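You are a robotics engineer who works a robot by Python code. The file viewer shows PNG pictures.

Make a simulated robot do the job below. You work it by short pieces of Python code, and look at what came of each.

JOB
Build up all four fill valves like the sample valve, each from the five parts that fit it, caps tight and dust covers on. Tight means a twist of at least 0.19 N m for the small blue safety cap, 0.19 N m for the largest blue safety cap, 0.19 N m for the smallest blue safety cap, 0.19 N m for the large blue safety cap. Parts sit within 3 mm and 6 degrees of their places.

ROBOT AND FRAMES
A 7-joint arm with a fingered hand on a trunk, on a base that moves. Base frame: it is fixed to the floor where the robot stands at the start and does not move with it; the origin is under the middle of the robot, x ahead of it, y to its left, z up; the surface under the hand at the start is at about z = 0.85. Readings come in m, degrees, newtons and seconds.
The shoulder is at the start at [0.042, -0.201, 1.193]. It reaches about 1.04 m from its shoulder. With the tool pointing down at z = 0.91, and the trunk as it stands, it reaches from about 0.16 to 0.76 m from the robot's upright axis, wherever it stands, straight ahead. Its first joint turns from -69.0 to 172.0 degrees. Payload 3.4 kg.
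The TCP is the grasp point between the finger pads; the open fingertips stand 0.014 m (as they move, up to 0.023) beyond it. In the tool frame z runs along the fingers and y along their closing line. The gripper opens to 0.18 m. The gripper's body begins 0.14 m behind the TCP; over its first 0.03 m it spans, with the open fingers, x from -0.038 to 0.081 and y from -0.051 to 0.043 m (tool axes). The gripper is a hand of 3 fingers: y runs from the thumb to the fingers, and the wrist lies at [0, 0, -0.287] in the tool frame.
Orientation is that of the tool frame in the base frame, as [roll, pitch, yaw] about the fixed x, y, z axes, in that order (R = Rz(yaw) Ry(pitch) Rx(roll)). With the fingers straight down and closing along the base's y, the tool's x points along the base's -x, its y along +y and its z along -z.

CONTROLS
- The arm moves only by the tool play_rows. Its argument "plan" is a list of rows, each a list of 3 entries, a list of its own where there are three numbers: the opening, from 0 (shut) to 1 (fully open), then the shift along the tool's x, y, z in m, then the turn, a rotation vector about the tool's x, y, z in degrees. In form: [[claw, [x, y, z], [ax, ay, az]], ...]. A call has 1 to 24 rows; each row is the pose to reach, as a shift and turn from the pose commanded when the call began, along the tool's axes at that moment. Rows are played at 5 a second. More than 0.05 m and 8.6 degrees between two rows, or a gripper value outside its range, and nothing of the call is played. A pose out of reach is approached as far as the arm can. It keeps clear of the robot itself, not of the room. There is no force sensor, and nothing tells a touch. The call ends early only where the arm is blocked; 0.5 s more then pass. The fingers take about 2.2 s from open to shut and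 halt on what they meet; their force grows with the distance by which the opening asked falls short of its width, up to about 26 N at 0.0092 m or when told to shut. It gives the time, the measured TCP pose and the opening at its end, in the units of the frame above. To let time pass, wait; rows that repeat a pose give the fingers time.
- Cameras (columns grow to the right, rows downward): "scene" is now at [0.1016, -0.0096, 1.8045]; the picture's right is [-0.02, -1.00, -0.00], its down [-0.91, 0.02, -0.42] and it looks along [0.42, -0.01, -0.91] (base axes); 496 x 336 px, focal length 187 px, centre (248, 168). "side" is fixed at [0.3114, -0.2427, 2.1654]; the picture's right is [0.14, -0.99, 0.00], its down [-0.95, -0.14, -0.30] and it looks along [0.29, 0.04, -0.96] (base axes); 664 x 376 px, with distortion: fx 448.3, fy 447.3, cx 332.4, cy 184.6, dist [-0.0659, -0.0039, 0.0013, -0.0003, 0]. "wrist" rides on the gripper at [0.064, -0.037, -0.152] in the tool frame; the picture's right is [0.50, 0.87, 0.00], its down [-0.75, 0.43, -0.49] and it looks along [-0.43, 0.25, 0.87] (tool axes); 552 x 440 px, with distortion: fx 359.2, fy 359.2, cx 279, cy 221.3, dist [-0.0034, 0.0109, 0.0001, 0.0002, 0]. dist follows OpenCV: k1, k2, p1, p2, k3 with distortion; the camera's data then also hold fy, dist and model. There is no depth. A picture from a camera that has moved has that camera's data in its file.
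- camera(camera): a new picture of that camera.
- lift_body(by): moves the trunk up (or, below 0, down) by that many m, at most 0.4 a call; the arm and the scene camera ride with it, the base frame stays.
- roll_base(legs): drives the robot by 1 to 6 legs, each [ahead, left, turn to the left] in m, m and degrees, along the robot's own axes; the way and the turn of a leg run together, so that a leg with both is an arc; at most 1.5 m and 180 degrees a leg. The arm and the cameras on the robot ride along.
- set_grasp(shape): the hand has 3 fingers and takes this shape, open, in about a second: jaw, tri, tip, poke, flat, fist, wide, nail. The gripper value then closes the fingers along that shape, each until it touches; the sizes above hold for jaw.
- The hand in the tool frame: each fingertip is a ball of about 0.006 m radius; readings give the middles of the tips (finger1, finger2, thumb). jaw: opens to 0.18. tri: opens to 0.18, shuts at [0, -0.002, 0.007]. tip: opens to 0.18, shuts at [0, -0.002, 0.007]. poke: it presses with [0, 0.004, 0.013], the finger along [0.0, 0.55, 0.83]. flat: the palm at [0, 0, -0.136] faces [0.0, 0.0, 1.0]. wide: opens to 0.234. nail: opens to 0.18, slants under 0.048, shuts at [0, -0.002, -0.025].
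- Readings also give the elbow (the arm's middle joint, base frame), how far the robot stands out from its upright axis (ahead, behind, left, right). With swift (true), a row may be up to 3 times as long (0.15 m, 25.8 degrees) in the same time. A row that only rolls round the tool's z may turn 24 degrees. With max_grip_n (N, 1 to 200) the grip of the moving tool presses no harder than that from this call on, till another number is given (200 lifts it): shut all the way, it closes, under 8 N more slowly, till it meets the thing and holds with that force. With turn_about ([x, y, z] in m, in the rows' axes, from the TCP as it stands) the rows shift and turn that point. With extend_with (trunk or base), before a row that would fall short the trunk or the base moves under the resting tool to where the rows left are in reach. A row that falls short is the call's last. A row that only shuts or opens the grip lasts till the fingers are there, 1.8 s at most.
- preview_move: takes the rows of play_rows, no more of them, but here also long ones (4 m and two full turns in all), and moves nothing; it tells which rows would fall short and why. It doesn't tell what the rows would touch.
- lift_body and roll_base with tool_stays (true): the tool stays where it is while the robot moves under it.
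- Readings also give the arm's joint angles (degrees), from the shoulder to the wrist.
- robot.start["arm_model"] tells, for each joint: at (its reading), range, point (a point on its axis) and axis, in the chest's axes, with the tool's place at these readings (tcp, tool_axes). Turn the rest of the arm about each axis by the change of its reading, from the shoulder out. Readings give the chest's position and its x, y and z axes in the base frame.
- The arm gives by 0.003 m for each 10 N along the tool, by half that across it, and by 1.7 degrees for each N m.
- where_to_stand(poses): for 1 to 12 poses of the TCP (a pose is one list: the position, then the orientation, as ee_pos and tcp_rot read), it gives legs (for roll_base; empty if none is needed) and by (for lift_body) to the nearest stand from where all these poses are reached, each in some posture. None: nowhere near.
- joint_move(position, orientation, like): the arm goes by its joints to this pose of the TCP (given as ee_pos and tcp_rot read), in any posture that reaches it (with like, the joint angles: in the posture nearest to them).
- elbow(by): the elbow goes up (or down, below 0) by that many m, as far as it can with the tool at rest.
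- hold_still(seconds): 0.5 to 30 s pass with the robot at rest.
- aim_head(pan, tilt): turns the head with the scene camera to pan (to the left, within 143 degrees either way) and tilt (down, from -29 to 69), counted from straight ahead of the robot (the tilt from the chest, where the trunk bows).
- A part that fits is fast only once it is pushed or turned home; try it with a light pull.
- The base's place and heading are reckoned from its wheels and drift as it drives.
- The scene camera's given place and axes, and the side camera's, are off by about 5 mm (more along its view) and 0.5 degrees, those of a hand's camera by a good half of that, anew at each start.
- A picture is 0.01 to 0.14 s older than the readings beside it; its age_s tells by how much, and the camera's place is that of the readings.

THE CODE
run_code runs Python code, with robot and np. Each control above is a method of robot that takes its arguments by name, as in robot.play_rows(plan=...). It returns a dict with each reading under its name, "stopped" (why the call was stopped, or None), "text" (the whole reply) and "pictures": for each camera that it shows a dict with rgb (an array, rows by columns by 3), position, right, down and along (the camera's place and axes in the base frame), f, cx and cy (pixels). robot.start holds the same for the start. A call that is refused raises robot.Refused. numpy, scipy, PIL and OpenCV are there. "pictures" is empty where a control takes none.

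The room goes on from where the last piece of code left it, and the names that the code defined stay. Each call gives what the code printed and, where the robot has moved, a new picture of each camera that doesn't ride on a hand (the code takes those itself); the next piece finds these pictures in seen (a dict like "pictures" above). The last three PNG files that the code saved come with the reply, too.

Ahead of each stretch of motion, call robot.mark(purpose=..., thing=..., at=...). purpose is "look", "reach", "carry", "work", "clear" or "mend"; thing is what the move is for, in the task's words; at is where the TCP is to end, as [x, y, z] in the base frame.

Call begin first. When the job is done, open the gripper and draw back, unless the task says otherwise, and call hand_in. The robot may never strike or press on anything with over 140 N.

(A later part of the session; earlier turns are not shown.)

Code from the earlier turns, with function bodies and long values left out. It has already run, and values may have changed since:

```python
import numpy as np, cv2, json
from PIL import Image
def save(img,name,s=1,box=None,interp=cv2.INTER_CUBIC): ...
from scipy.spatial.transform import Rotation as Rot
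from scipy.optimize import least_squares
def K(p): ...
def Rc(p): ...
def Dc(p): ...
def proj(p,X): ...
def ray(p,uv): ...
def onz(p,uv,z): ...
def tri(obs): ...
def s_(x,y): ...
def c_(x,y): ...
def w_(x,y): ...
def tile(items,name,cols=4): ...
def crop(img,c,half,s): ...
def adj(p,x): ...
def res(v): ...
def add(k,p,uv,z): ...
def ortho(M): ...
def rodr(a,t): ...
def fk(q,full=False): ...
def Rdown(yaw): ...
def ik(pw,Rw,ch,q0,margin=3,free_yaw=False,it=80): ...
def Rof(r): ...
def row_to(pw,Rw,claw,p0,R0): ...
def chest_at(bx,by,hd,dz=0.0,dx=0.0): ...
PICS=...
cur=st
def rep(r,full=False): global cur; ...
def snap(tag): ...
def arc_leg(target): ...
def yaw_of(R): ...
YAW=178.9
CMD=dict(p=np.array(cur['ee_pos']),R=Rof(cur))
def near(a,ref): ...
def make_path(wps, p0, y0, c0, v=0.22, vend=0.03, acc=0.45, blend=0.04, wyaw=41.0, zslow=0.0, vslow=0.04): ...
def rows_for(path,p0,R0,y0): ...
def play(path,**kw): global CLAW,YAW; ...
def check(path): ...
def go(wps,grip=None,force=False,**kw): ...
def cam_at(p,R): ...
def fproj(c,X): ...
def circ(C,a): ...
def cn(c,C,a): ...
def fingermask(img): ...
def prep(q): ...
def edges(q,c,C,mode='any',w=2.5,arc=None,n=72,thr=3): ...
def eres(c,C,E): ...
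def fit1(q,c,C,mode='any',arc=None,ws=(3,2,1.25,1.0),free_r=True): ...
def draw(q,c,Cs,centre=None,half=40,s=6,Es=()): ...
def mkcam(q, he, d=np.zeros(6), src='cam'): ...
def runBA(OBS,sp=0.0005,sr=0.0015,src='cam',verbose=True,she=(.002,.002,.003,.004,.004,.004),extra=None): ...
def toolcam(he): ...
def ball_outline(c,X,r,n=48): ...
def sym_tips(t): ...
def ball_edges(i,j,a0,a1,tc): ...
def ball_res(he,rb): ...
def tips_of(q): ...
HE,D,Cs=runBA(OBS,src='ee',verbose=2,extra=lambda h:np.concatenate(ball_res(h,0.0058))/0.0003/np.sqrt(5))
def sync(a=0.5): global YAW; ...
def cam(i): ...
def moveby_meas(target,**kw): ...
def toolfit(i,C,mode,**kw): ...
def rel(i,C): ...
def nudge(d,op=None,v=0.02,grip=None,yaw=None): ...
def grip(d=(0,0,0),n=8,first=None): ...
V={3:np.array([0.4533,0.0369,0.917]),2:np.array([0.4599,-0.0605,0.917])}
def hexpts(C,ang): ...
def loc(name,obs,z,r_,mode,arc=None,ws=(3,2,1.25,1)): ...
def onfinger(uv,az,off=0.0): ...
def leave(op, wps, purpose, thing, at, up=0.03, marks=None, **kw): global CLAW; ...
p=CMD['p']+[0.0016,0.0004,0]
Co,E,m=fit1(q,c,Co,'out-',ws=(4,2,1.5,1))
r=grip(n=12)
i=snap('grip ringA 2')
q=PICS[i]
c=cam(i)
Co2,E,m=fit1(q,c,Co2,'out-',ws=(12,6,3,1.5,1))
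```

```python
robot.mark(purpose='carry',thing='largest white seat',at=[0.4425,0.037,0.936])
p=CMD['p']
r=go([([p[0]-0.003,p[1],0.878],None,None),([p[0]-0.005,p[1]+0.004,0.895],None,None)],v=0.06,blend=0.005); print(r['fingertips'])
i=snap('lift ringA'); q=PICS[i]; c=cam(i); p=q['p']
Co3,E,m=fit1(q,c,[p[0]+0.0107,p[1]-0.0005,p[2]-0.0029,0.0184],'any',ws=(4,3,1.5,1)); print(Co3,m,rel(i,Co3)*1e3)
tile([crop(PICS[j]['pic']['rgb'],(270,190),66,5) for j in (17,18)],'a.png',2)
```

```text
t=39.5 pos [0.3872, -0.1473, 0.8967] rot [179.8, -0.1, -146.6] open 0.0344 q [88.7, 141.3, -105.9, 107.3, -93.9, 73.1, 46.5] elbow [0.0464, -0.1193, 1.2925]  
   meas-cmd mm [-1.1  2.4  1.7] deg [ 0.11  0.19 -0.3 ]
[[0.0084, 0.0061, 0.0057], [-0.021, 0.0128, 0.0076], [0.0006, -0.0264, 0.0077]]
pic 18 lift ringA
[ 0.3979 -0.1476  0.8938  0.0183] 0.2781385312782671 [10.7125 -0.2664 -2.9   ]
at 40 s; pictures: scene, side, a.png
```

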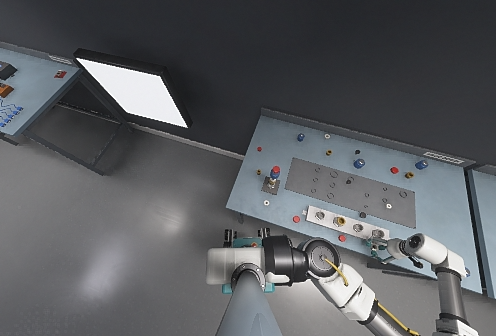

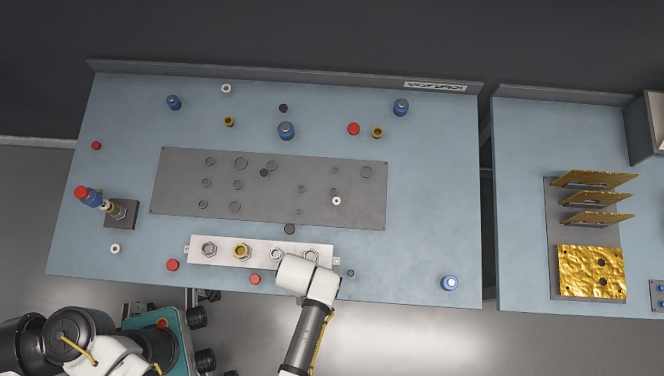

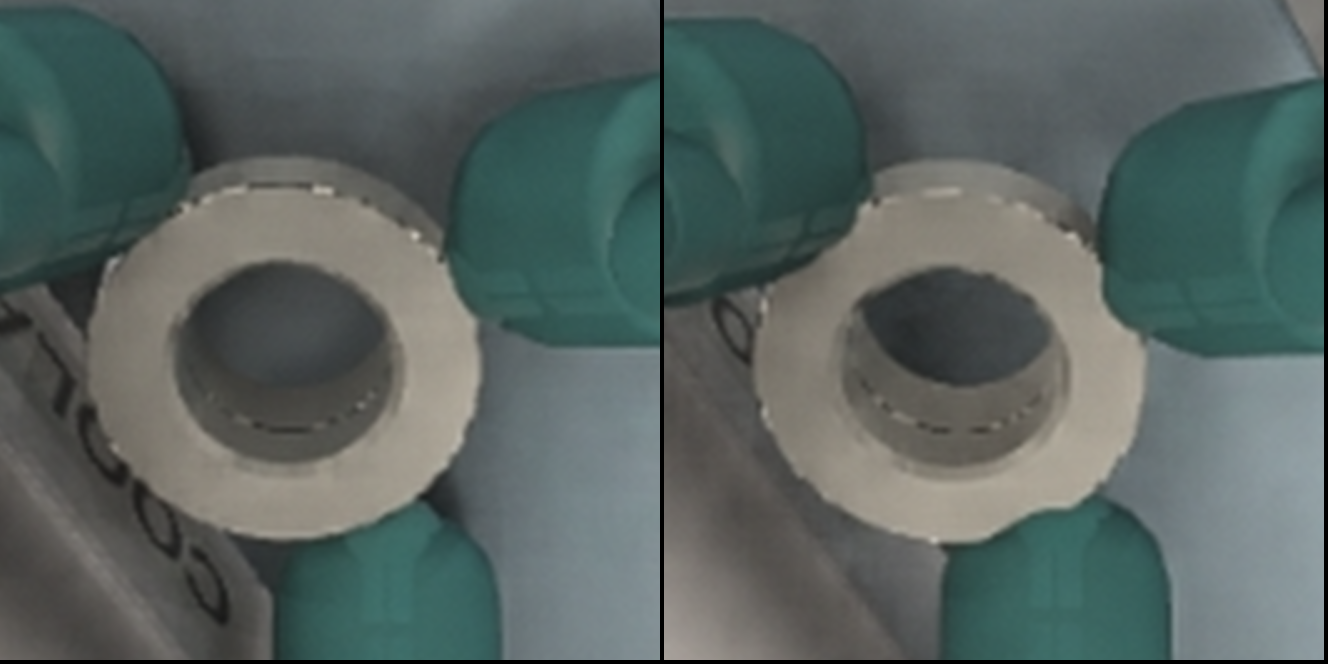

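```python
p=CMD['p']; t=V[3]-[0.0107,-0.0003,0]+[0.0008,-0.0005,0]
r=go([([p[0],p[1]+0.01,0.965],None,None),([t[0],t[1],0.972],None,None),([t[0],t[1],0.954],None,None)],blend=[0.045,0.016],zslow=0.01,vslow=0.03,vend=0.015); print(r['fingertips'])
i=snap('hover v3 ring'); q=PICS[i]; c=cam(i); p=q['p']
H,E,m=fit1(q,c,[p[0]+0.0107,p[1]-0.0003,p[2]-0.0029,0.0184],'any',ws=(3,1.5,1)); print(H,m,rel(i,H)*1e3)
T,E,m=fit1(q,c,[V[3][0],V[3][1],0.925,0.0147],'out+',arc=(0,35),ws=(3,1.5,1),free_r=False); print('strainer in',T,m)
T2,E2,m=fit1(q,c,[V[3][0],V[3][1],0.925,0.020],'any',arc=(0,60),ws=(2,1.5,1),free_r=False); print('strainer out',T2,m)
Image.fromarray(draw(q,c,[H,T,T2,[H[0],H[1],H[2]-0.014,0.0104],[H[0],H[1],H[2]-0.008,0.0184]],centre=(265,170),half=70,s=8)).save('b.png')
```

```text
t=42.0 pos [0.4429, 0.0373, 0.9552] rot [179.7, -0.2, -146.6] open 0.0349 q [84.2, 126.4, -94.9, 129.4, -93.6, 79.8, 83.4] elbow [0.1422, -0.1441, 1.3109]  
   meas-cmd mm [-0.5  0.6  1.2] deg [ 0.14  0.33 -0.3 ]
[[0.0094, 0.0048, 0.0056], [-0.021, 0.0128, 0.0076], [0.0006, -0.0264, 0.0077]]
pic 19 hover v3 ring
[0.4538 0.0372 0.9523 0.0181] 0.2971921859753798 [10.9109 -0.0888 -2.9   ]
strainer in [0.4537 0.0377 0.925  0.0147] 0.1998445853319236
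strainer out [0.454  0.0377 0.925  0.02  ] 0.43902002681228547
at 42 s; pictures: scene, side, b.png
```

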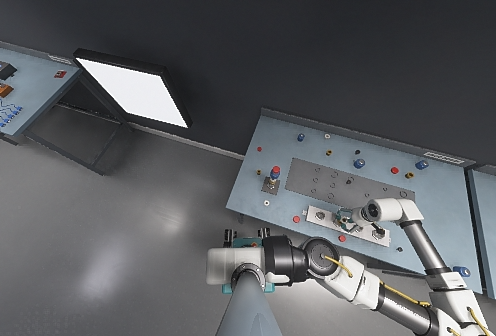

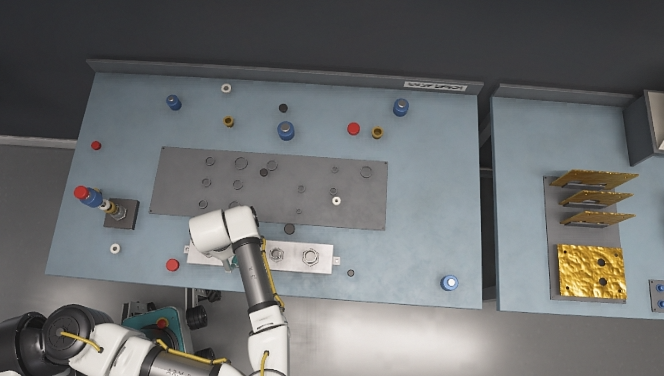

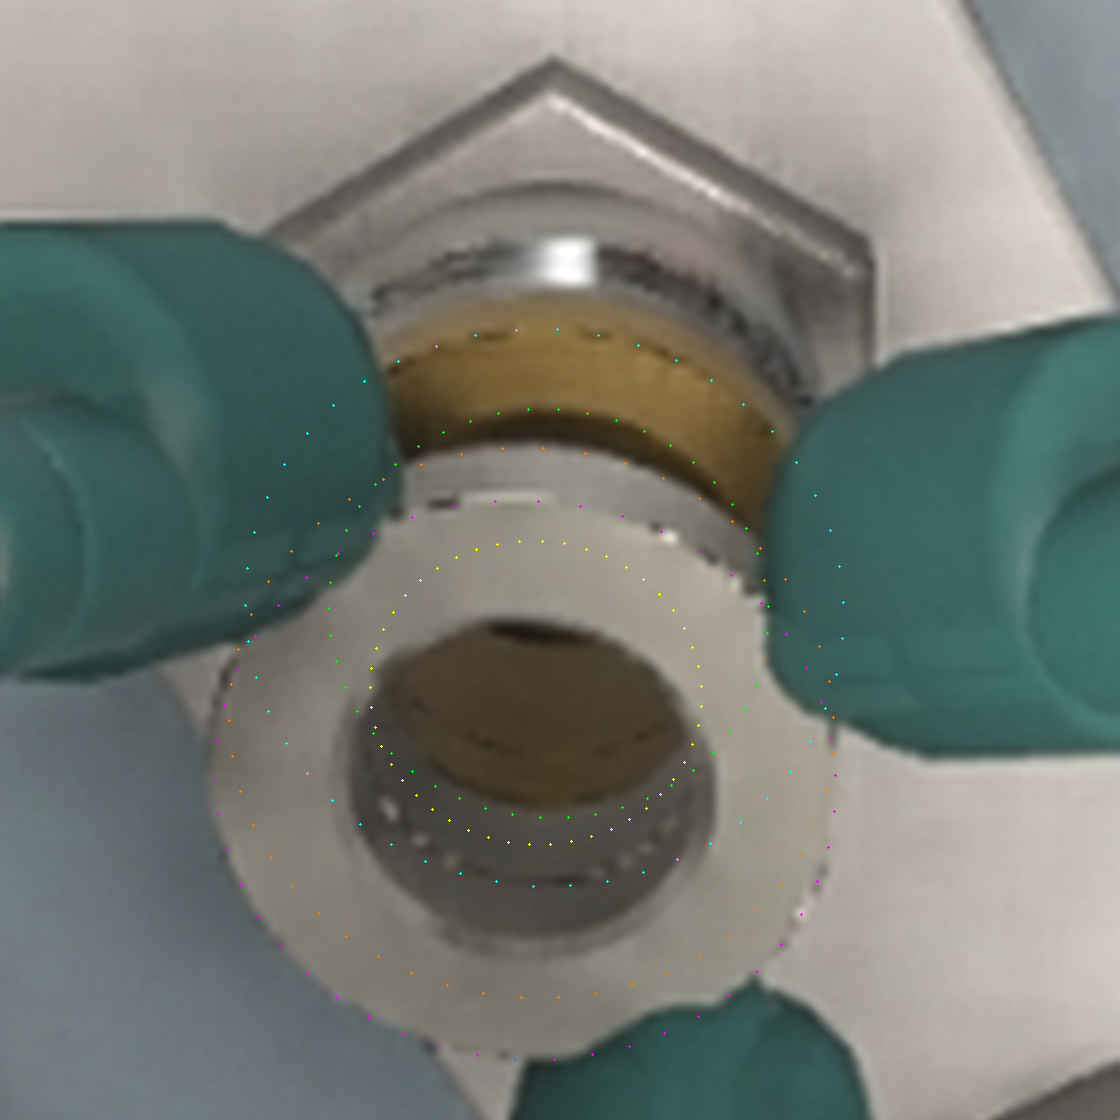

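```python
def tcam(q,yaw): return mkcam(dict(pic=q['pic'],R=Rdown(yaw),p=np.zeros(3)),HE,src='ee')
ims=[]
for j,x0 in ((15,(0.0083,0.0004)),(17,(0.0107,-0.0005)),(18,(0.0107,-0.0003)),(19,(0.0107,-0.0003))):
    qq=PICS[j]; cc=tcam(qq,213.4)
    a_,_,m1=fit1(qq,cc,[*x0,-0.0029,0.0184],'any',ws=(3,1.5,1))
    b_,_,m2=fit1(qq,cc,[*a_[:2],-0.0029,0.0104],'out+',ws=(2,1.5,1))
    f_,_,m3=fit1(qq,cc,[a_[0]-0.0003,a_[1]-0.001,-0.0169,0.0100],'any',arc=(180,50),ws=(3,1.5,1),free_r=False)
    g_,_,m4=fit1(qq,cc,[*a_[:2],-0.0109,0.0184],'any',arc=(0,25),ws=(2,1.5,1),free_r=False)
    print(j,a_*1e3,b_*1e3,f_*1e3,g_*1e3)
    ims.append(draw(qq,cc,[a_,b_,f_,g_],half=52,s=6))
tile(ims,'a.png',2)
```

```text
15 [ 8.3531  0.4432 -2.9    18.3065] [ 8.0244 -0.1319 -2.9    10.3727] [  7.905   -0.7904 -16.9     10.    ] [  8.4983   0.3832 -10.9     18.4   ]
17 [10.7764 -0.4923 -2.9    18.2992] [10.3407 -1.0736 -2.9    10.4043] [  9.9704  -1.7159 -16.9     10.    ] [ 10.8005  -0.484  -10.9     18.4   ]
18 [10.7475 -0.2548 -2.9    18.2896] [10.3375 -0.5504 -2.9    10.3426] [  9.272   -1.5447 -16.9     10.    ] [ 10.9326  -0.1889 -10.9     18.4   ]
19 [10.966  -0.0981 -2.9    18.1655] [10.5798 -0.7817 -2.9    10.3635] [  9.6804  -1.6263 -16.9     10.    ] [ 10.9968  -0.3209 -10.9     18.4   ]
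at 42 s; pictures: a.png
```

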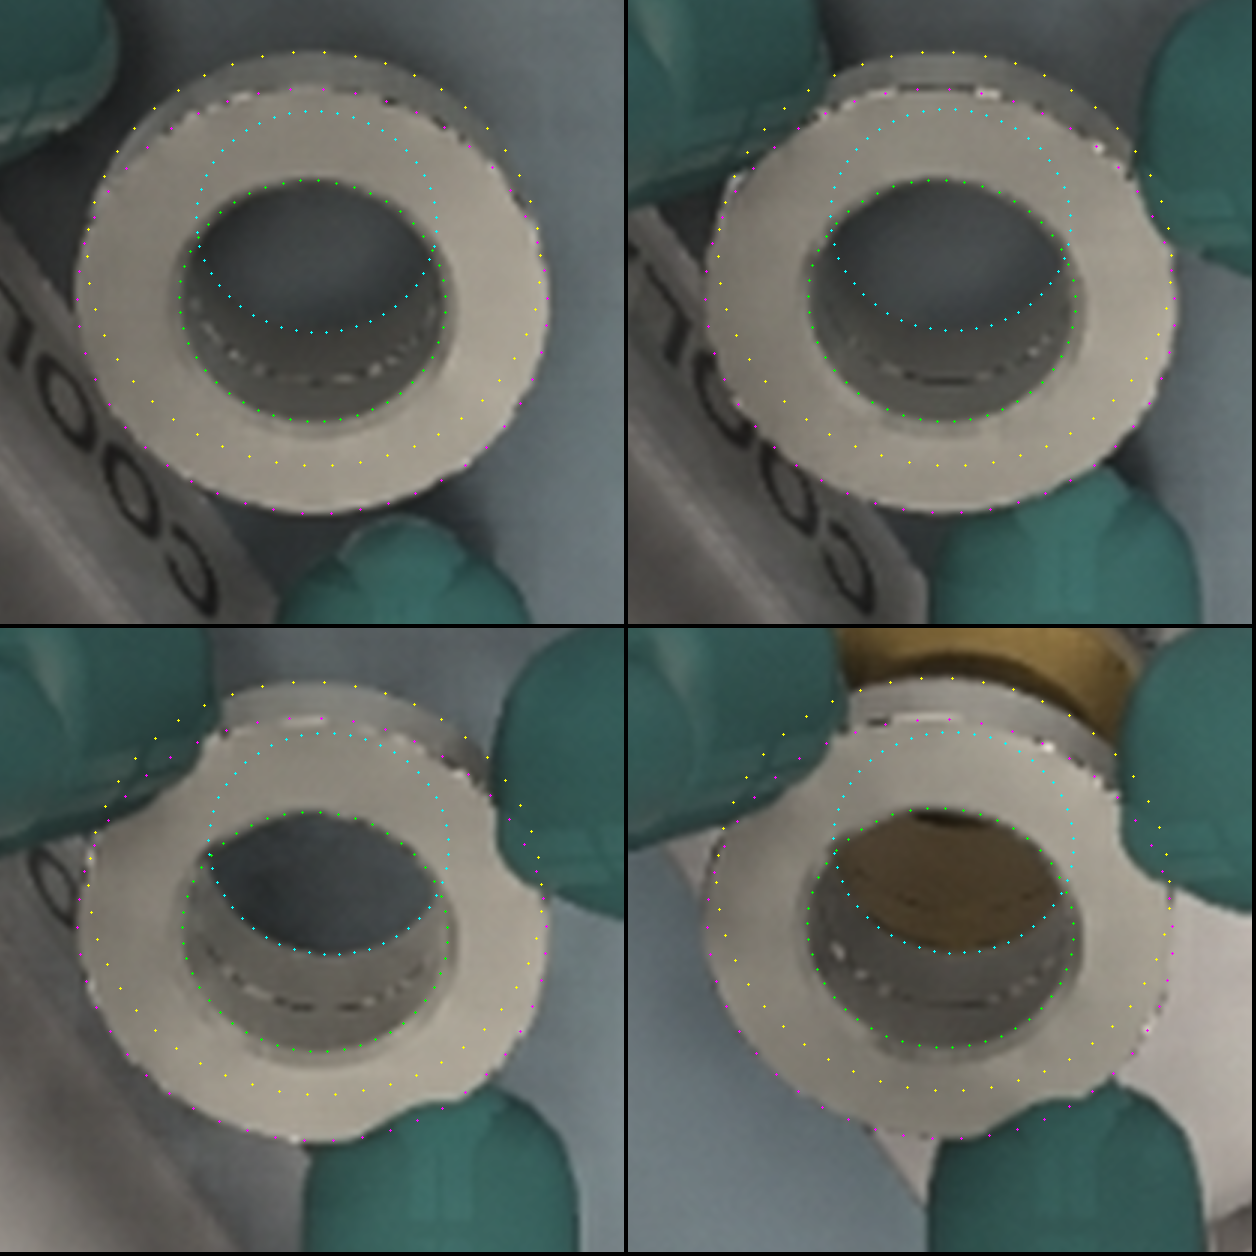

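```python
p=CMD['p']+[0.0006,0.0006,0]
r=go([([p[0],p[1],0.946],None,None),([p[0],p[1],0.9356],None,None)],v=0.03,vend=0.012,blend=0.003); print(r['fingertips'])
i=snap('in v3 ring'); q=PICS[i]; c=cam(i); p=q['p']
cc=tcam(q,213.4)
a_,_,m1=fit1(q,cc,[0.0107,-0.0003,-0.0029,0.0184],'any',ws=(3,1.5,1)); b_,_,m2=fit1(q,cc,[*a_[:2],-0.0029,0.0104],'out+',ws=(2,1.5,1))
f_,_,m3=fit1(q,cc,[a_[0]-0.0003,a_[1]-0.001,-0.0169,0.0100],'any',arc=(180,50),ws=(3,1.5,1),free_r=False); print(a_*1e3,b_*1e3,f_*1e3)
Image.fromarray(draw(q,c,[[*V[3][:2],0.925,0.02],[*V[3][:2],0.933,0.0184]],centre=(265,170),half=70,s=7)).save('b.png')
```

```text
t=43.3 pos [0.444, 0.0397, 0.9369] rot [179.7, -0.2, -146.6] open 0.0349 q [83.5, 125.2, -97.8, 128.7, -95.5, 76.8, 84.1] elbow [0.1544, -0.1441, 1.3113]  
   meas-cmd mm [0.  2.4 1.3] deg [ 0.14  0.33 -0.3 ]
[[0.0094, 0.0048, 0.0056], [-0.021, 0.0128, 0.0076], [0.0009, -0.0273, 0.0069]]
pic 20 in v3 ring
[10.9291 -0.1768 -2.9    18.1712] [10.6223 -0.8988 -2.9    10.3144] [  9.5776  -1.7273 -16.9     10.    ]
at 43 s; pictures: scene, side, b.png
```

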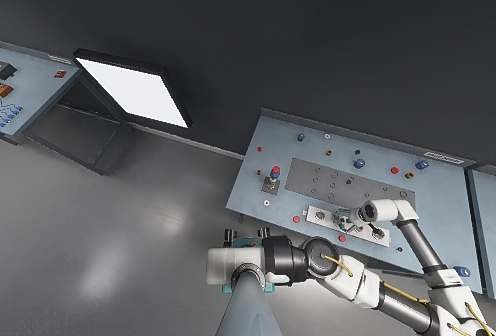

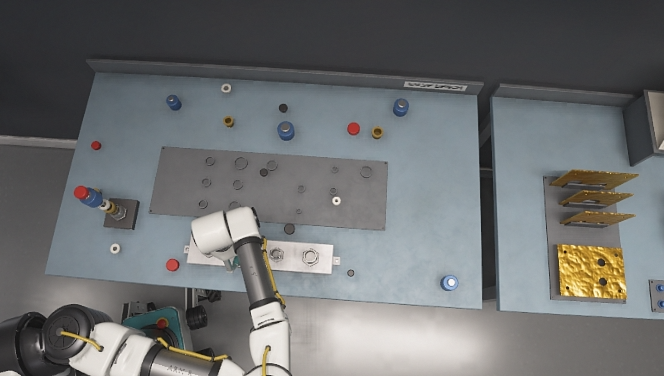

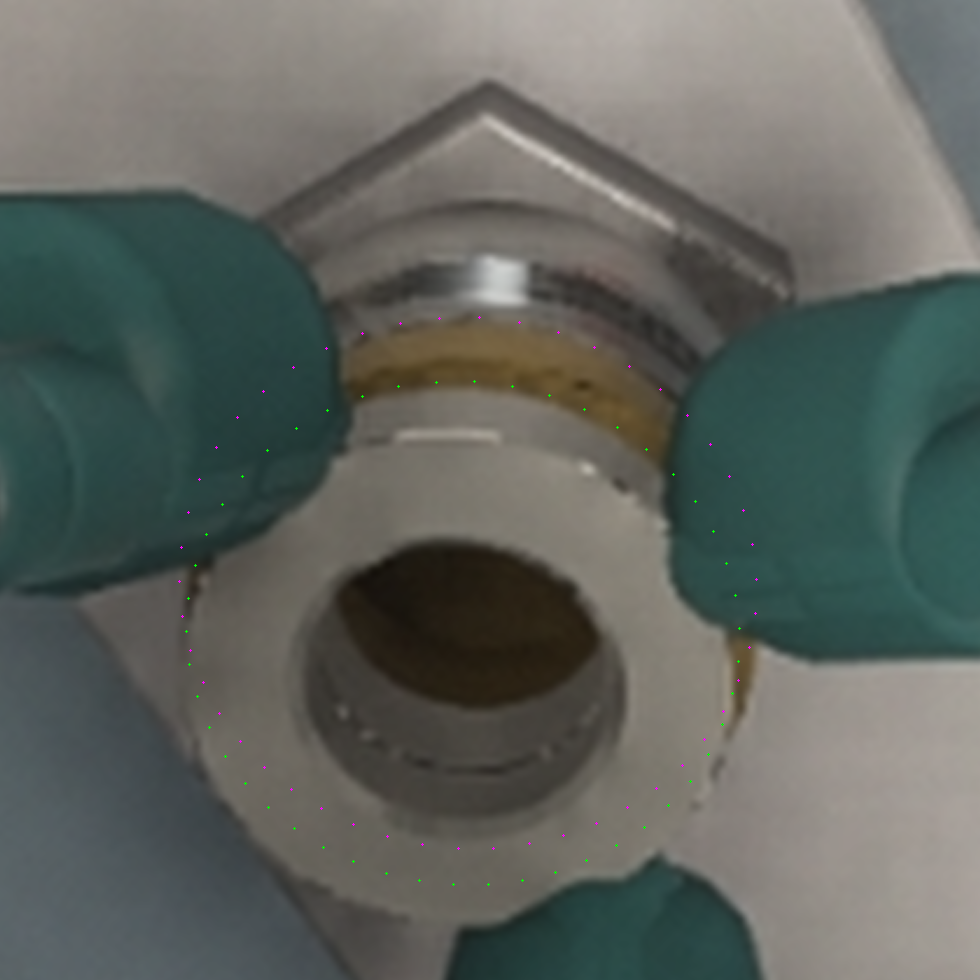

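```python
print(onz(cam(19),(265-70+553/8,170-70+57/8),0.881),onz(cam(20),(265-70+490/7,170-70+80/7),0.881))
print(onz(cam(19),(265-70+871/8,170-70+240/8),0.881),onz(cam(20),(265-70+792/7,170-70+265/7),0.881))
for j in (19,20):
    c_=mkcam(PICS[j],HE,src='cam'); print(j,c_['position']-cam(j)['position'])
T2,E2,m=fit1(q,c,[V[3][0]+0.001,V[3][1]+0.002,0.925,0.020],'any',arc=(0,35),ws=(1.5,1),free_r=False); print('strainer out',T2,m)
tile([crop(PICS[j]['pic']['rgb'],(270,140),40,9) for j in (19,20)],'a.png',2)
```

```text
[0.442  0.0129 0.881 ] [0.4414 0.0144 0.881 ]
[0.4263 0.0362 0.881 ] [0.426  0.0388 0.881 ]
19 [ 0.0005 -0.0002 -0.    ]
20 [ 0.0013 -0.0013 -0.0008]
strainer out [0.4542 0.0395 0.925  0.02  ] 0.256861144866612
at 43 s; pictures: a.png
```

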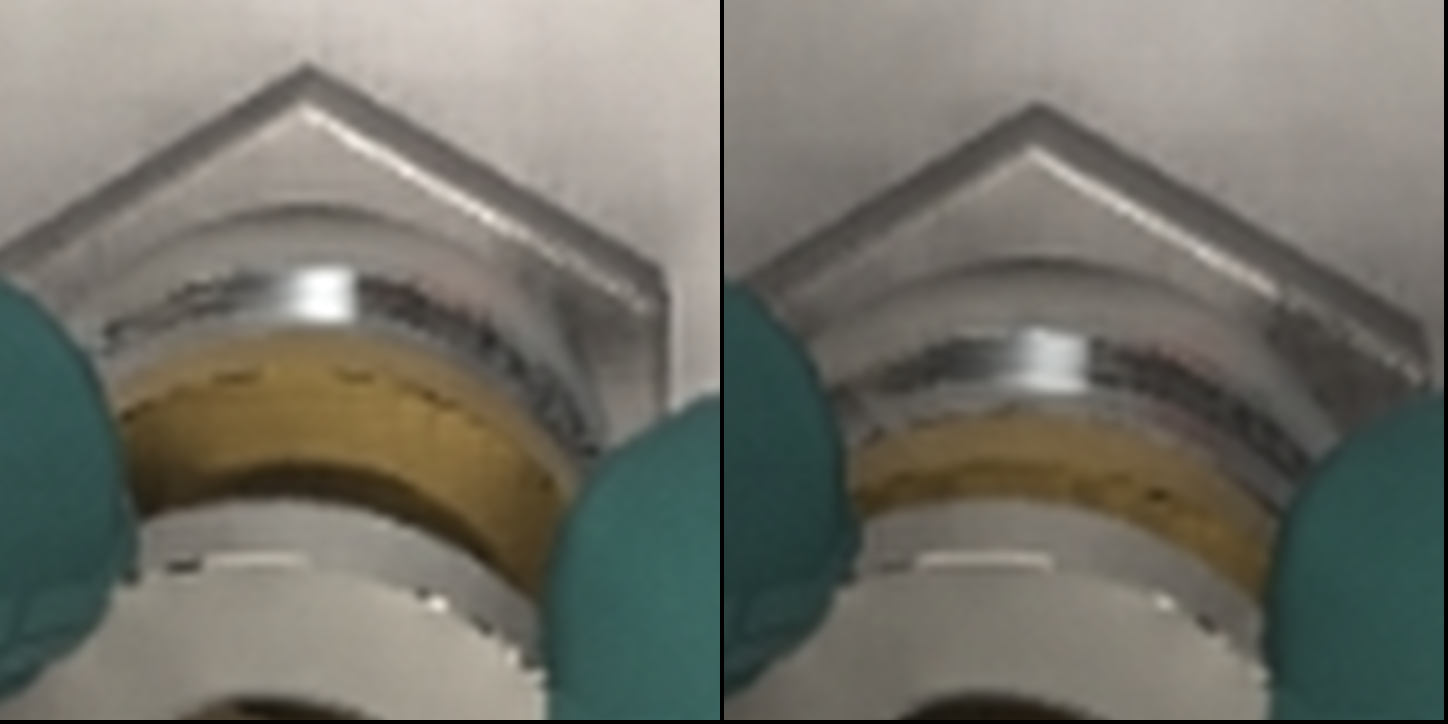

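```python
ims=[]
for j in (14,11):
    C,E,m=fit1(PICS[j],cam(j),[0.541,-0.0835,0.880,0.0159],'any',arc=(180,100)); print(C)
    ims.append(draw(PICS[j],cam(j),[C,[C[0],C[1],0.872,0.016],[C[0],C[1],0.854,0.009]],half=45,s=7))
tile(ims,'b.png',2)
g=np.array([0.541,-0.0835,0.883]); p=CMD['p']; BIAS=np.array([-0.0008,0.0007,0.0007]); t=g-BIAS
r=leave(0.054,[([p[0],p[1],0.975],None,None),([t[0],t[1],0.965],205,0.046),([t[0],t[1],0.908],None,None)],'reach','largest black-headed pin',g,marks='largest white seat',blend=[0.022,0.035],zslow=0.012,vslow=0.03,vend=0.015)
i=snap('hover pinB'); q=PICS[i]; c=cam(i)
Co,E,m=fit1(q,c,[0.541,-0.0835,0.880,0.016],'any',arc=(180,110),ws=(5,2,1.5,1)); print(Co,m,rel(i,Co)*1e3)
Image.fromarray(draw(q,c,[Co,[Co[0],Co[1],0.872,0.016],[Co[0],Co[1],0.854,0.009]],half=80,s=6)).save('a.png')
```

```text
[ 0.5387 -0.0857  0.88    0.0156]
[ 0.5411 -0.083   0.88    0.0157]
t=44.7 pos [0.4439, 0.0397, 0.937] rot [179.7, -0.2, -146.6] open 0.0545 q [83.5, 125.3, -97.8, 128.7, -95.5, 76.8, 84.1] elbow [0.1544, -0.1441, 1.3113]  
   meas-cmd mm [-0.1  2.4  1.4] deg [ 0.14  0.33 -0.3 ]
t=47.0 pos [0.5421, -0.0835, 0.9086] rot [179.9, -0.2, -154.8] open 0.0455 q [84.4, 117.3, -100.7, 100.3, -90.4, 73.5, 71.4] elbow [0.2054, -0.1487, 1.3052]  
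   meas-cmd mm [0.3 0.7 0.6] deg [0.01 0.22 0.2 ]
pic 21 hover pinB
[ 0.5415 -0.0834  0.88    0.0158] 0.15611660458570764 [ -0.5613   0.0595 -28.6   ]
at 47 s; pictures: scene, side, b.png, a.png
```

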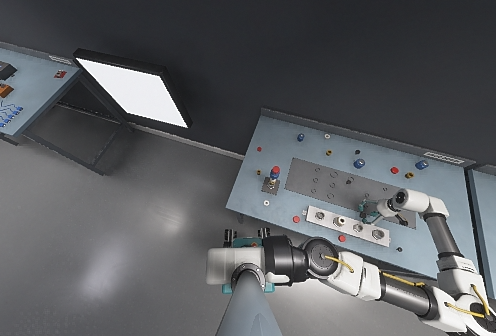

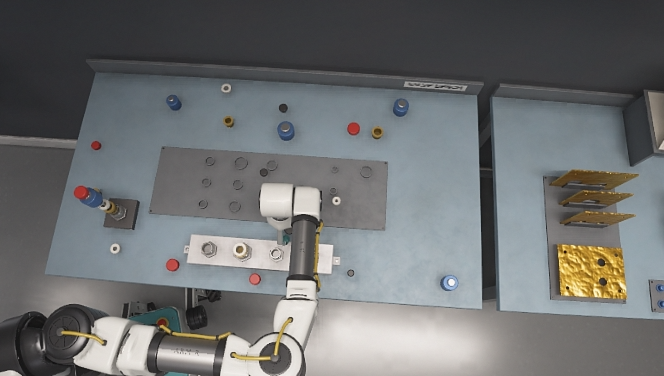

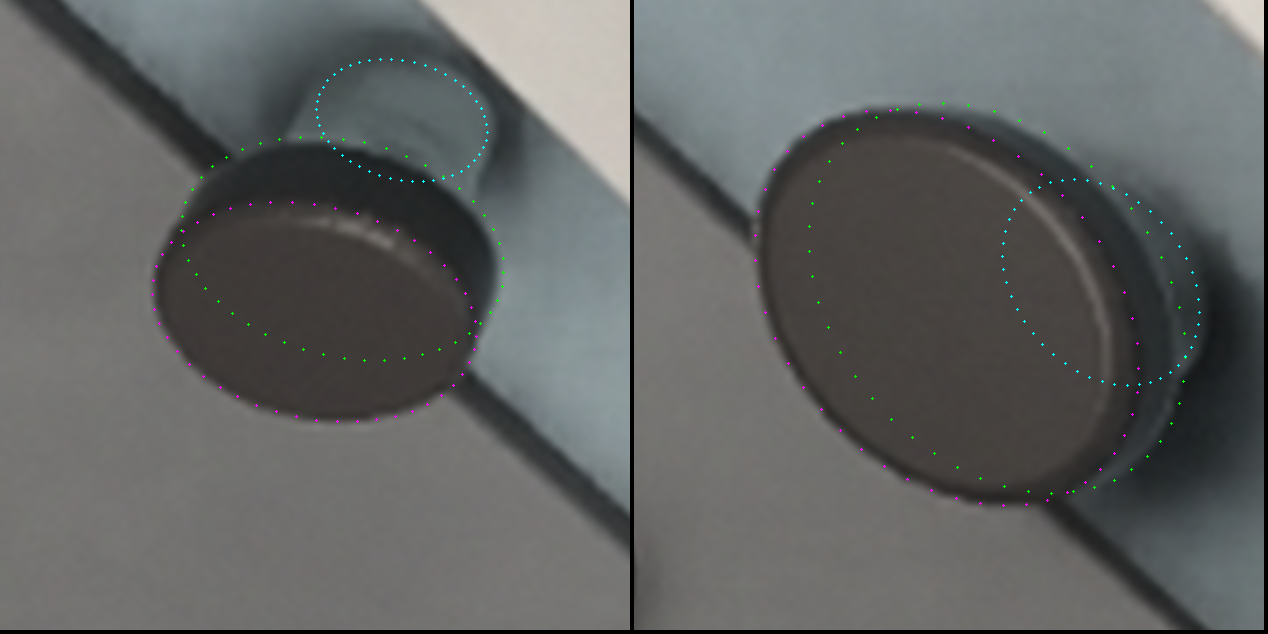

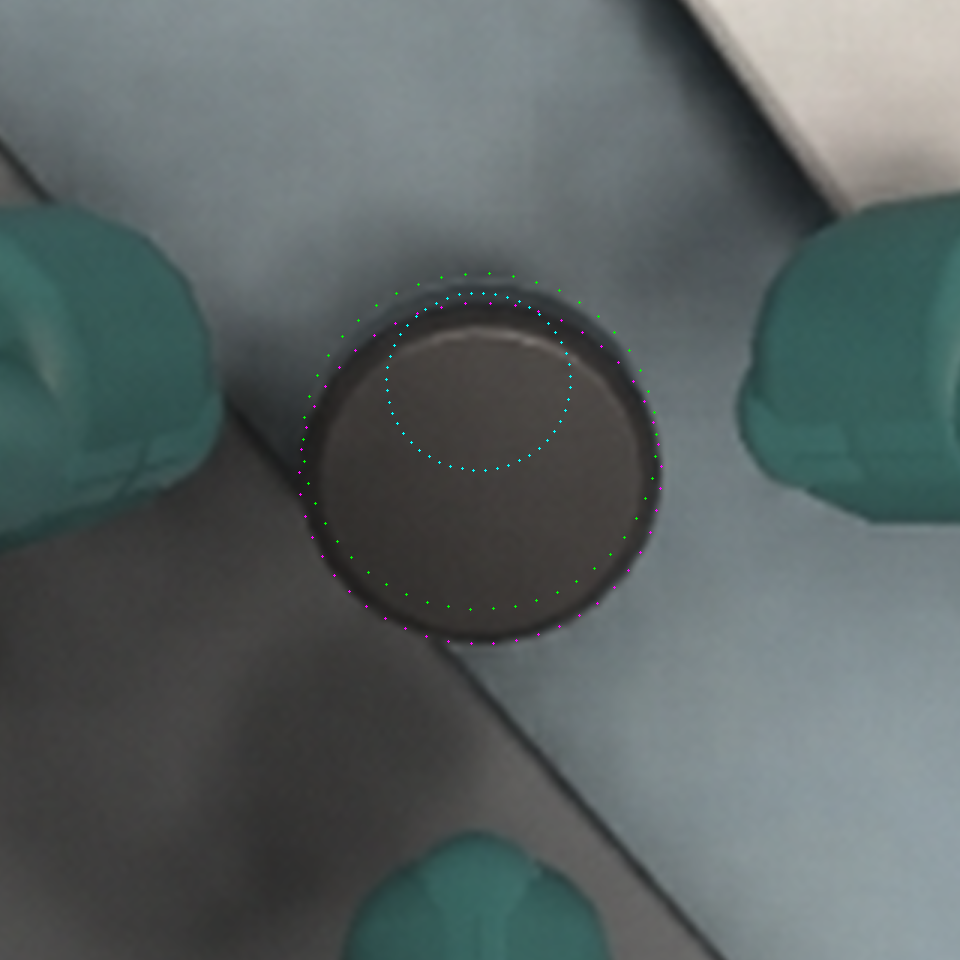

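```python
def lookdir(): a=np.radians(YAW-150); return np.array([np.cos(a),np.sin(a),0])
def pinfit(i,C):
    C2,E,m=fit1(PICS[i],cam(i),C,'any',arc=(180,110),ws=(5,2,1.5,1)); C2[:3]+=0.0004*lookdir(); return C2,m
p=CMD['p']+[-0.0002,0.0002,0]
r=go([([p[0],p[1],0.8822],None,0.042)],v=0.05,vend=0.012)
i=snap('at pinB'); C,m=pinfit(i,Co); e=rel(i,C); print(C,m,e*1e3)
if np.linalg.norm(e[:2])<0.0012:
    r=grip(n=6); print(r['fingertips'])
    i=snap('grip pinB'); C,m=pinfit(i,Co); print(C,m,rel(i,C)*1e3)
tile([crop(PICS[j]['pic']['rgb'],(281,185),60,5) for j in (i-1,i)],'a.png',2)
```

```text
t=48.1 pos [0.5429, -0.083, 0.8821] rot [179.9, -0.2, -154.8] open 0.041 q [85.5, 116.0, -105.2, 99.0, -91.2, 69.9, 71.5] elbow [0.212, -0.1484, 1.2983]  
   meas-cmd mm [ 1.3  1.  -0.1] deg [0.01 0.22 0.2 ]
pic 22 at pinB
[ 0.542  -0.0834  0.88    0.0157] 0.17997384767762503 [-0.9471 -0.3914 -2.1   ]
t=49.2 pos [0.5426, -0.0832, 0.8816] rot [179.9, -0.2, -154.8] open 0.0285 q [85.5, 116.0, -105.3, 99.0, -91.2, 69.9, 71.5] elbow [0.212, -0.1484, 1.2983]  
   meas-cmd mm [ 1.   0.8 -0.6] deg [0.01 0.22 0.2 ]
[[0.018, 0.0107, 0.0074], [-0.0178, 0.0102, 0.0061], [0.0004, -0.0196, 0.0075]]
pic 23 grip pinB
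[ 0.5418 -0.0833  0.88    0.0157] 0.16594333241126263 [-0.8091 -0.0573 -1.6   ]
at 49 s; pictures: scene, side, a.png
```

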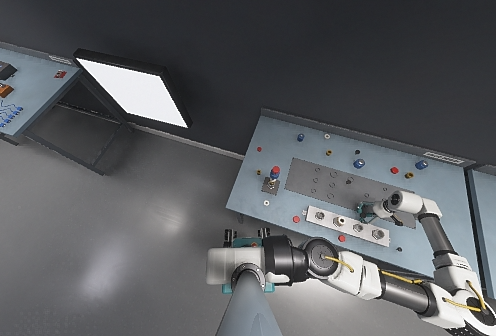

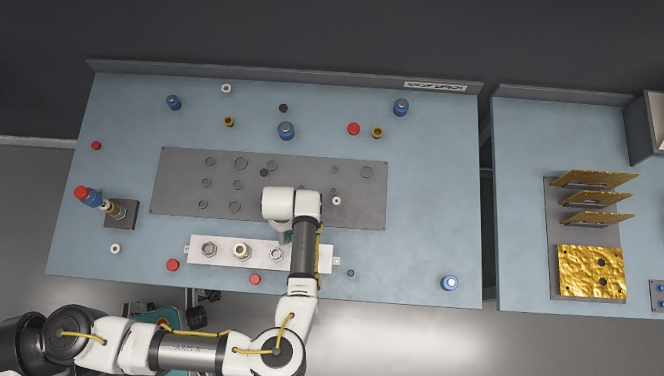

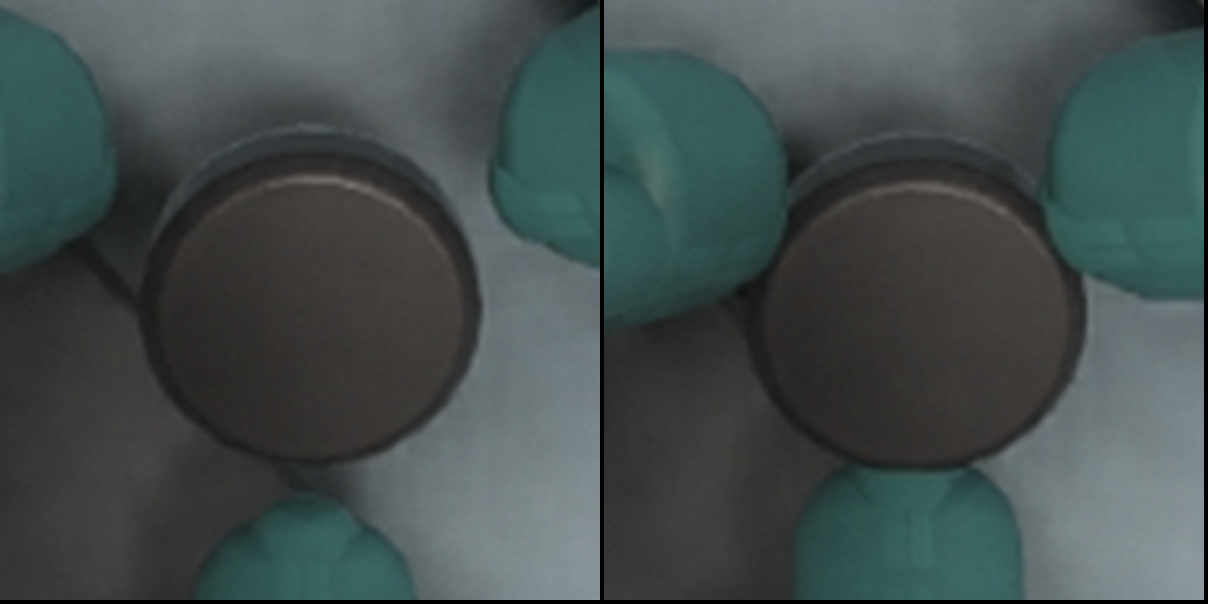

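```python
robot.mark(purpose='carry',thing='largest black-headed pin',at=[0.454,0.037,0.943])
p=CMD['p']; t=V[3]-[-0.0008,-0.0002,0]-BIAS
r=go([([p[0],p[1],0.985],None,None),([t[0],t[1],0.99],None,None),([t[0],t[1],0.972],None,None)],blend=[0.045,0.016],zslow=0.01,vslow=0.03,vend=0.015); print(r['fingertips'])
def tiltfit(q,c,C,mode,arc=None,ws=(2,1.25,1),fixr=False):
    C,E,m=fit1(q,c,C,mode,arc=arc,ws=ws); a,e,nn=E
    def f(x):
        X=circ([0,0,0,C[3]+x[2]*1e-3],a); X=X@Rot.from_rotvec([x[3],x[4],0],degrees=True).as_matrix().T+C[:3]+[x[0]*1e-3,x[1]*1e-3,0]
        return ((fproj(c,X)-e)*nn).sum(1)
    o=least_squares(lambda x:np.r_[f(x),x*0.01],np.zeros(5),loss='cauchy',f_scale=0.3); x=o.x
    return np.r_[C[0]+x[0]*1e-3,C[1]+x[1]*1e-3,C[2],C[3]+x[2]*1e-3],x[3:],np.median(abs(f(x)))
i=snap('hover v3 pin'); q=PICS[i]; c=cam(i); p=q['p']
for j in (22,23,i):
    C,tl,m=tiltfit(PICS[j],tcam(PICS[j],205.2),[-0.0008,0,-0.002,0.0143],'out-'); print(j,C*1e3,tl,m)
H=np.r_[p+C[:3],C[3]]
T,E,m=fit1(q,c,[V[3][0],V[3][1],0.933,0.0184],'any',arc=(0,50),ws=(3,1.5,1),free_r=False); print('seat out',T,m)
T2,E,m=fit1(q,c,[T[0],T[1],0.933,0.0109],'out+',arc=(0,35),ws=(2,1.5,1),free_r=False); print('seat in',T2,m,'pin',H)
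Image.fromarray(draw(q,c,[H,T,T2,[H[0],H[1],H[2]-0.026,0.009]],centre=(281,165),half=60,s=8)).save('b.png')
```

```text
t=51.8 pos [0.4543, 0.0373, 0.9718] rot [179.9, -0.2, -154.8] open 0.0287 q [84.4, 125.1, -91.7, 128.1, -91.7, 82.4, 91.6] elbow [0.1543, -0.1449, 1.3111]  
   meas-cmd mm [-0.6  0.9 -0.2] deg [0.01 0.22 0.2 ]
[[0.018, 0.0107, 0.0074], [-0.0164, 0.0104, 0.0068], [0.0004, -0.0196, 0.0075]]
pic 24 hover v3 pin
22 [-1.0404 -0.3876 -2.     13.9071] [ 1.1523 -1.8943] 0.16077838936841973
23 [-0.7189  0.2784 -2.     13.9578] [ 0.5176 -1.985 ] 0.12039098954542278
24 [-0.679   0.4749 -2.     13.9493] [ 1.5474 -1.4586] 0.1680563553212298
seat out [0.4531 0.0369 0.933  0.0184] 0.24308800486062748
seat in [0.4531 0.0369 0.933  0.0109] 9 pin [0.4536 0.0378 0.9698 0.0139]
at 52 s; pictures: scene, side, b.png
```

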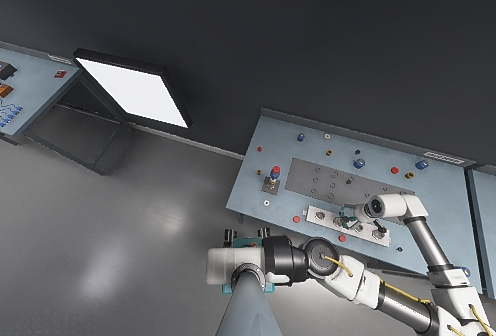

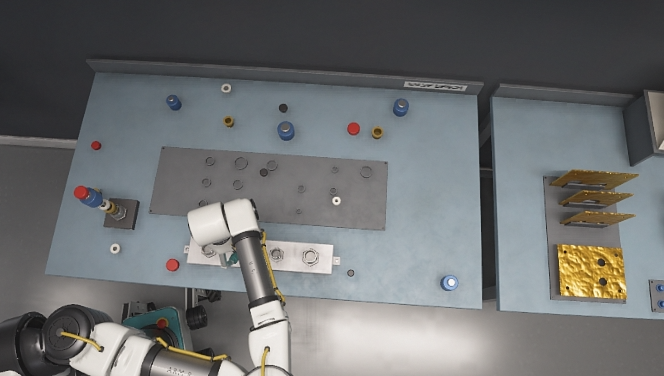

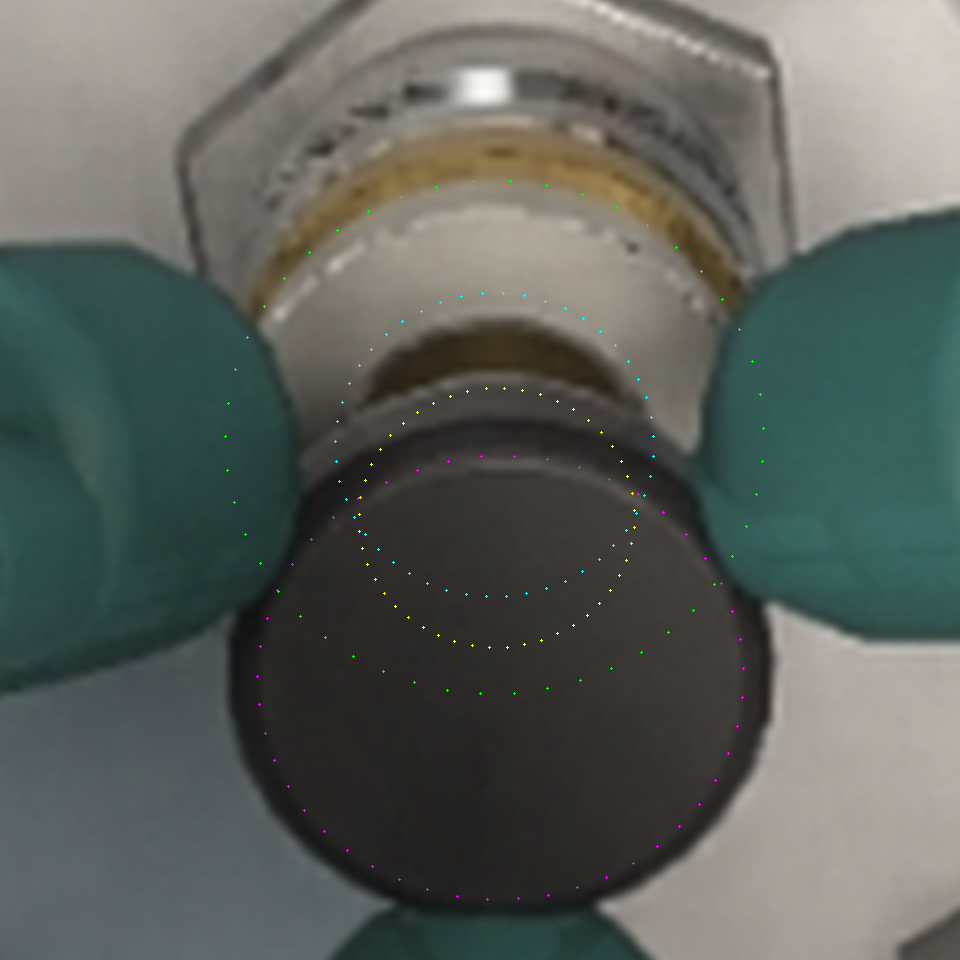

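```python
T,E,m=fit1(q,c,[0.454,0.0382,0.925,0.0184],'any',arc=(0,50),ws=(2,1.5,1),free_r=False); print('seat lower edge',T,m)
T2,E,m=fit1(q,c,[0.454,0.0382,0.933,0.0109],'out+',arc=(0,45),ws=(2,1.5,1),free_r=False); print('seat in',T2,m)
Hs,m=pinfit(i,[H[0],H[1],H[2],0.0158]); print(Hs,m)
d=(T[:2]+T2[:2])/2-(H[:2]+Hs[:2])/2; print(d*1e3)
assert np.linalg.norm(d)<0.0015
p=CMD['p']+[d[0]*0.8,d[1]*0.8,0]
r=go([([p[0],p[1],0.962],None,None),([p[0],p[1],0.9432],None,None)],v=0.035,vend=0.012,blend=0.003); print(r['fingertips'])
i=snap('in v3 pin')
C,tl,m=tiltfit(PICS[i],tcam(PICS[i],205.2),[-0.0008,0,-0.002,0.0143],'out-'); print(C*1e3,tl,m)
tile([crop(PICS[j]['pic']['rgb'],(281,170),60,5) for j in (i-1,i)],'a.png',2)
```

```text
seat lower edge [0.4543 0.0386 0.925  0.0184] 0.11236120066583143
seat in [0.4541 0.0383 0.933  0.0109] 0.18787018905374656
[0.4537 0.0379 0.9698 0.0157] 0.10072970656220764
[0.495  0.5991]
t=53.2 pos [0.454, 0.0377, 0.9443] rot [179.9, -0.2, -154.8] open 0.0293 q [85.6, 123.8, -97.9, 127.3, -95.4, 78.7, 92.4] elbow [0.1614, -0.1453, 1.3084]  
   meas-cmd mm [-1.3  0.8  1.1] deg [0.01 0.22 0.2 ]
[[0.018, 0.0107, 0.0074], [-0.0164, 0.0104, 0.0068], [0.0004, -0.0196, 0.0075]]
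pic 25 in v3 pin
[-0.7266  0.4702 -2.     13.9719] [ 1.352  -1.4802] 0.16790300453792
at 53 s; pictures: scene, side, a.png
```

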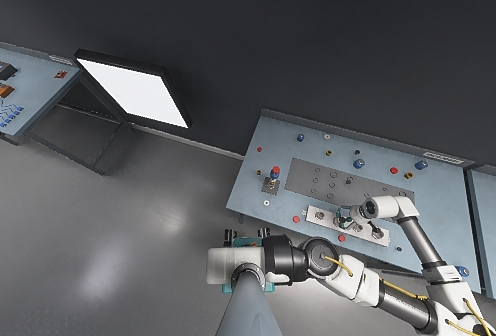

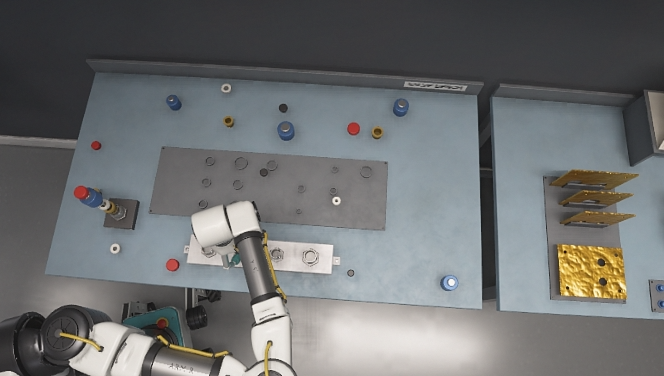

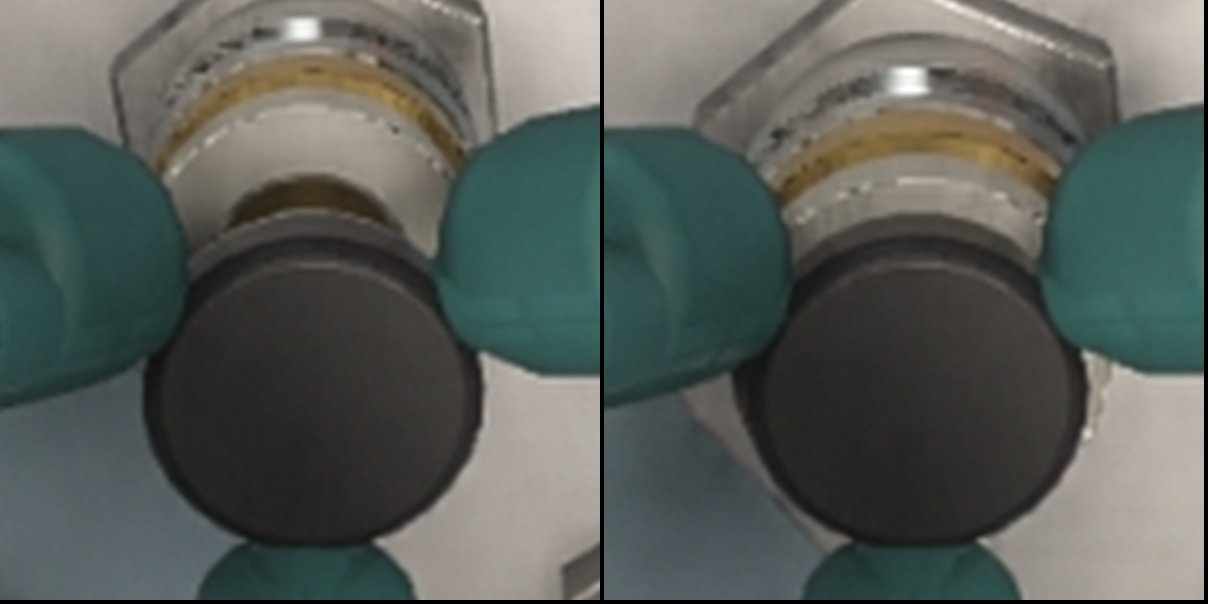

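```python
print('sample axis',tri([(cam(5),w_(712,527)),(cam(6),w_(868,541))]),tri([(cam(5),w_(723,573)),(cam(6),w_(937,655))]),tri([(cam(5),w_(737,625)),(cam(6),w_(985,760))]))
SAMPLE=np.array([0.518,0.429])
g=np.array([0.5672,0.5267,0.887]); t=g-BIAS; p=CMD['p']
wps=[([p[0],p[1],0.985],None,None),([0.675,0.35,0.985],265,0.042),([0.665,0.50,0.965],300,None),([t[0],t[1],0.945],310,None),([t[0],t[1],0.912],None,None)]
kw=dict(blend=[0.025,0.08,0.05,0.022],zslow=0.012,vslow=0.03,vend=0.015)
path=make_path(wps,p,YAW,0.05/0.18,**kw); print(len(path),np.linalg.norm(path[:,:2]-SAMPLE,axis=1).round(3))
q_=np.array(cur['joint angles']); ch=(np.array(cur['chest position']),ortho(np.array(cur['chest axes']).T))
for x in path[::3].tolist()+[np.r_[g,310,0]]:
    q_,e=ik(x[:3],Rdown(x[3]),ch,q_); ps=fk(q_,True)[2]; print(np.round(q_),round(e,4),(ch[0]+ch[1]@ps[3]).round(2))
print(check(path))
```

```text
sample axis (array([0.5167, 0.4634, 0.8734]), [array([-1. ,  0.2]), array([ 1.5, -0.6])]) (array([0.5164, 0.4183, 0.9625]), [array([-0.5,  0.1]), array([ 1. , -0.4])]) (array([0.5182, 0.4301, 0.9798]), [array([-2.1,  0.3]), array([ 4.3, -1.1])])
20 [0.397 0.388 0.35  0.313 0.277 0.245 0.216 0.194 0.178 0.168 0.16  0.154 0.151 0.154 0.141 0.118 0.11  0.109 0.109 0.109]
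[ 86. 124. -96. 127. -94.  80.  92.] 0.0 [ 0.16 -0.15  1.31]
[ 87. 107. -91. 125. -92.  86.  92.] 0.0002 [ 0.27 -0.14  1.3 ]
[ 87.  84. -90. 116. -92.  87.  84.] 0.0 [ 0.41 -0.09  1.29]
[ 88.  64. -90. 100. -92.  88.  68.] 0.0 [0.51 0.01 1.28]
[ 87.  48. -90.  90. -92.  87.  50.] 0.0 [0.56 0.1  1.28]
[ 86.  39. -92.  96. -94.  86.  44.] 0.0002 [0.57 0.16 1.27]
[ 83.  37. -93.  98. -97.  83.  45.] 0.0 [0.57 0.17 1.25]
[ 81.  37. -94.  97. -99.  81.  45.] 0.0 [0.57 0.18 1.24]
every row is in reach
at 53 s; pictures: scene, side
```

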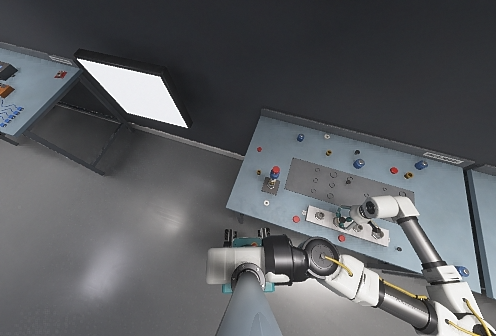

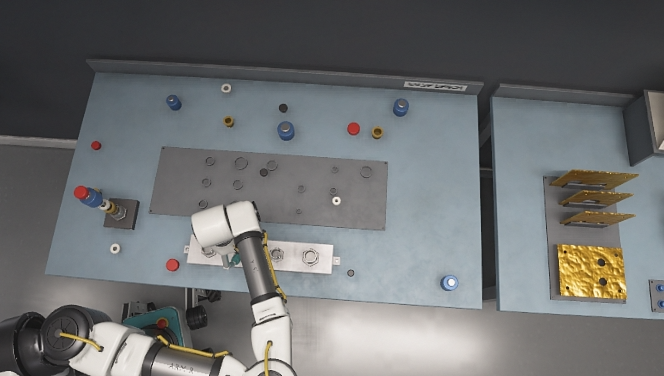

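```python
r=leave(0.048,wps,'reach','smallest brass strainer',g,marks='largest black-headed pin',**kw)
def strfit(i,C,ws=(5,2,1.5,1)):
    C2,E,m=fit1(PICS[i],cam(i),C,'any',arc=(180,115),ws=ws); return C2,m
i=snap('hover bushD'); q=PICS[i]; c=cam(i)
X=onz(c,(281,172),0.884)
Co,m=strfit(i,[0.5672,0.5267,0.884,0.014],ws=(7,4,2,1.5,1)); print(Co,m,rel(i,Co)*1e3)
save(q['pic']['rgb'],'a.png',2)
Image.fromarray(draw(q,c,[Co,[Co[0],Co[1],0.876,0.014],[Co[0],Co[1],0.854,0.0103]],half=60,s=6)).save('b.png')
```

```text
t=54.5 pos [0.4539, 0.0375, 0.9442] rot [179.9, -0.2, -154.8] open 0.0495 q [85.6, 123.8, -98.0, 127.3, -95.4, 78.6, 92.4] elbow [0.1614, -0.1453, 1.3084]  
   meas-cmd mm [-1.4  0.6  1. ] deg [0.01 0.22 0.2 ]
t=59.7 pos [0.5686, 0.5277, 0.9135] rot [-180.0, 0.1, -50.0] open 0.0403 q [82.0, 37.4, -91.9, 99.4, -98.3, 84.0, 46.3] elbow [0.5739, 0.1781, 1.2458]  
   meas-cmd mm [0.6 1.7 1.5] deg [0.08 0.06 0.  ]
pic 26 hover bushD
[0.5691 0.5278 0.884  0.0135] 0.10832958651486946 [  0.5295   0.1484 -29.5   ]
at 60 s; pictures: scene, side, a.png, b.png
```

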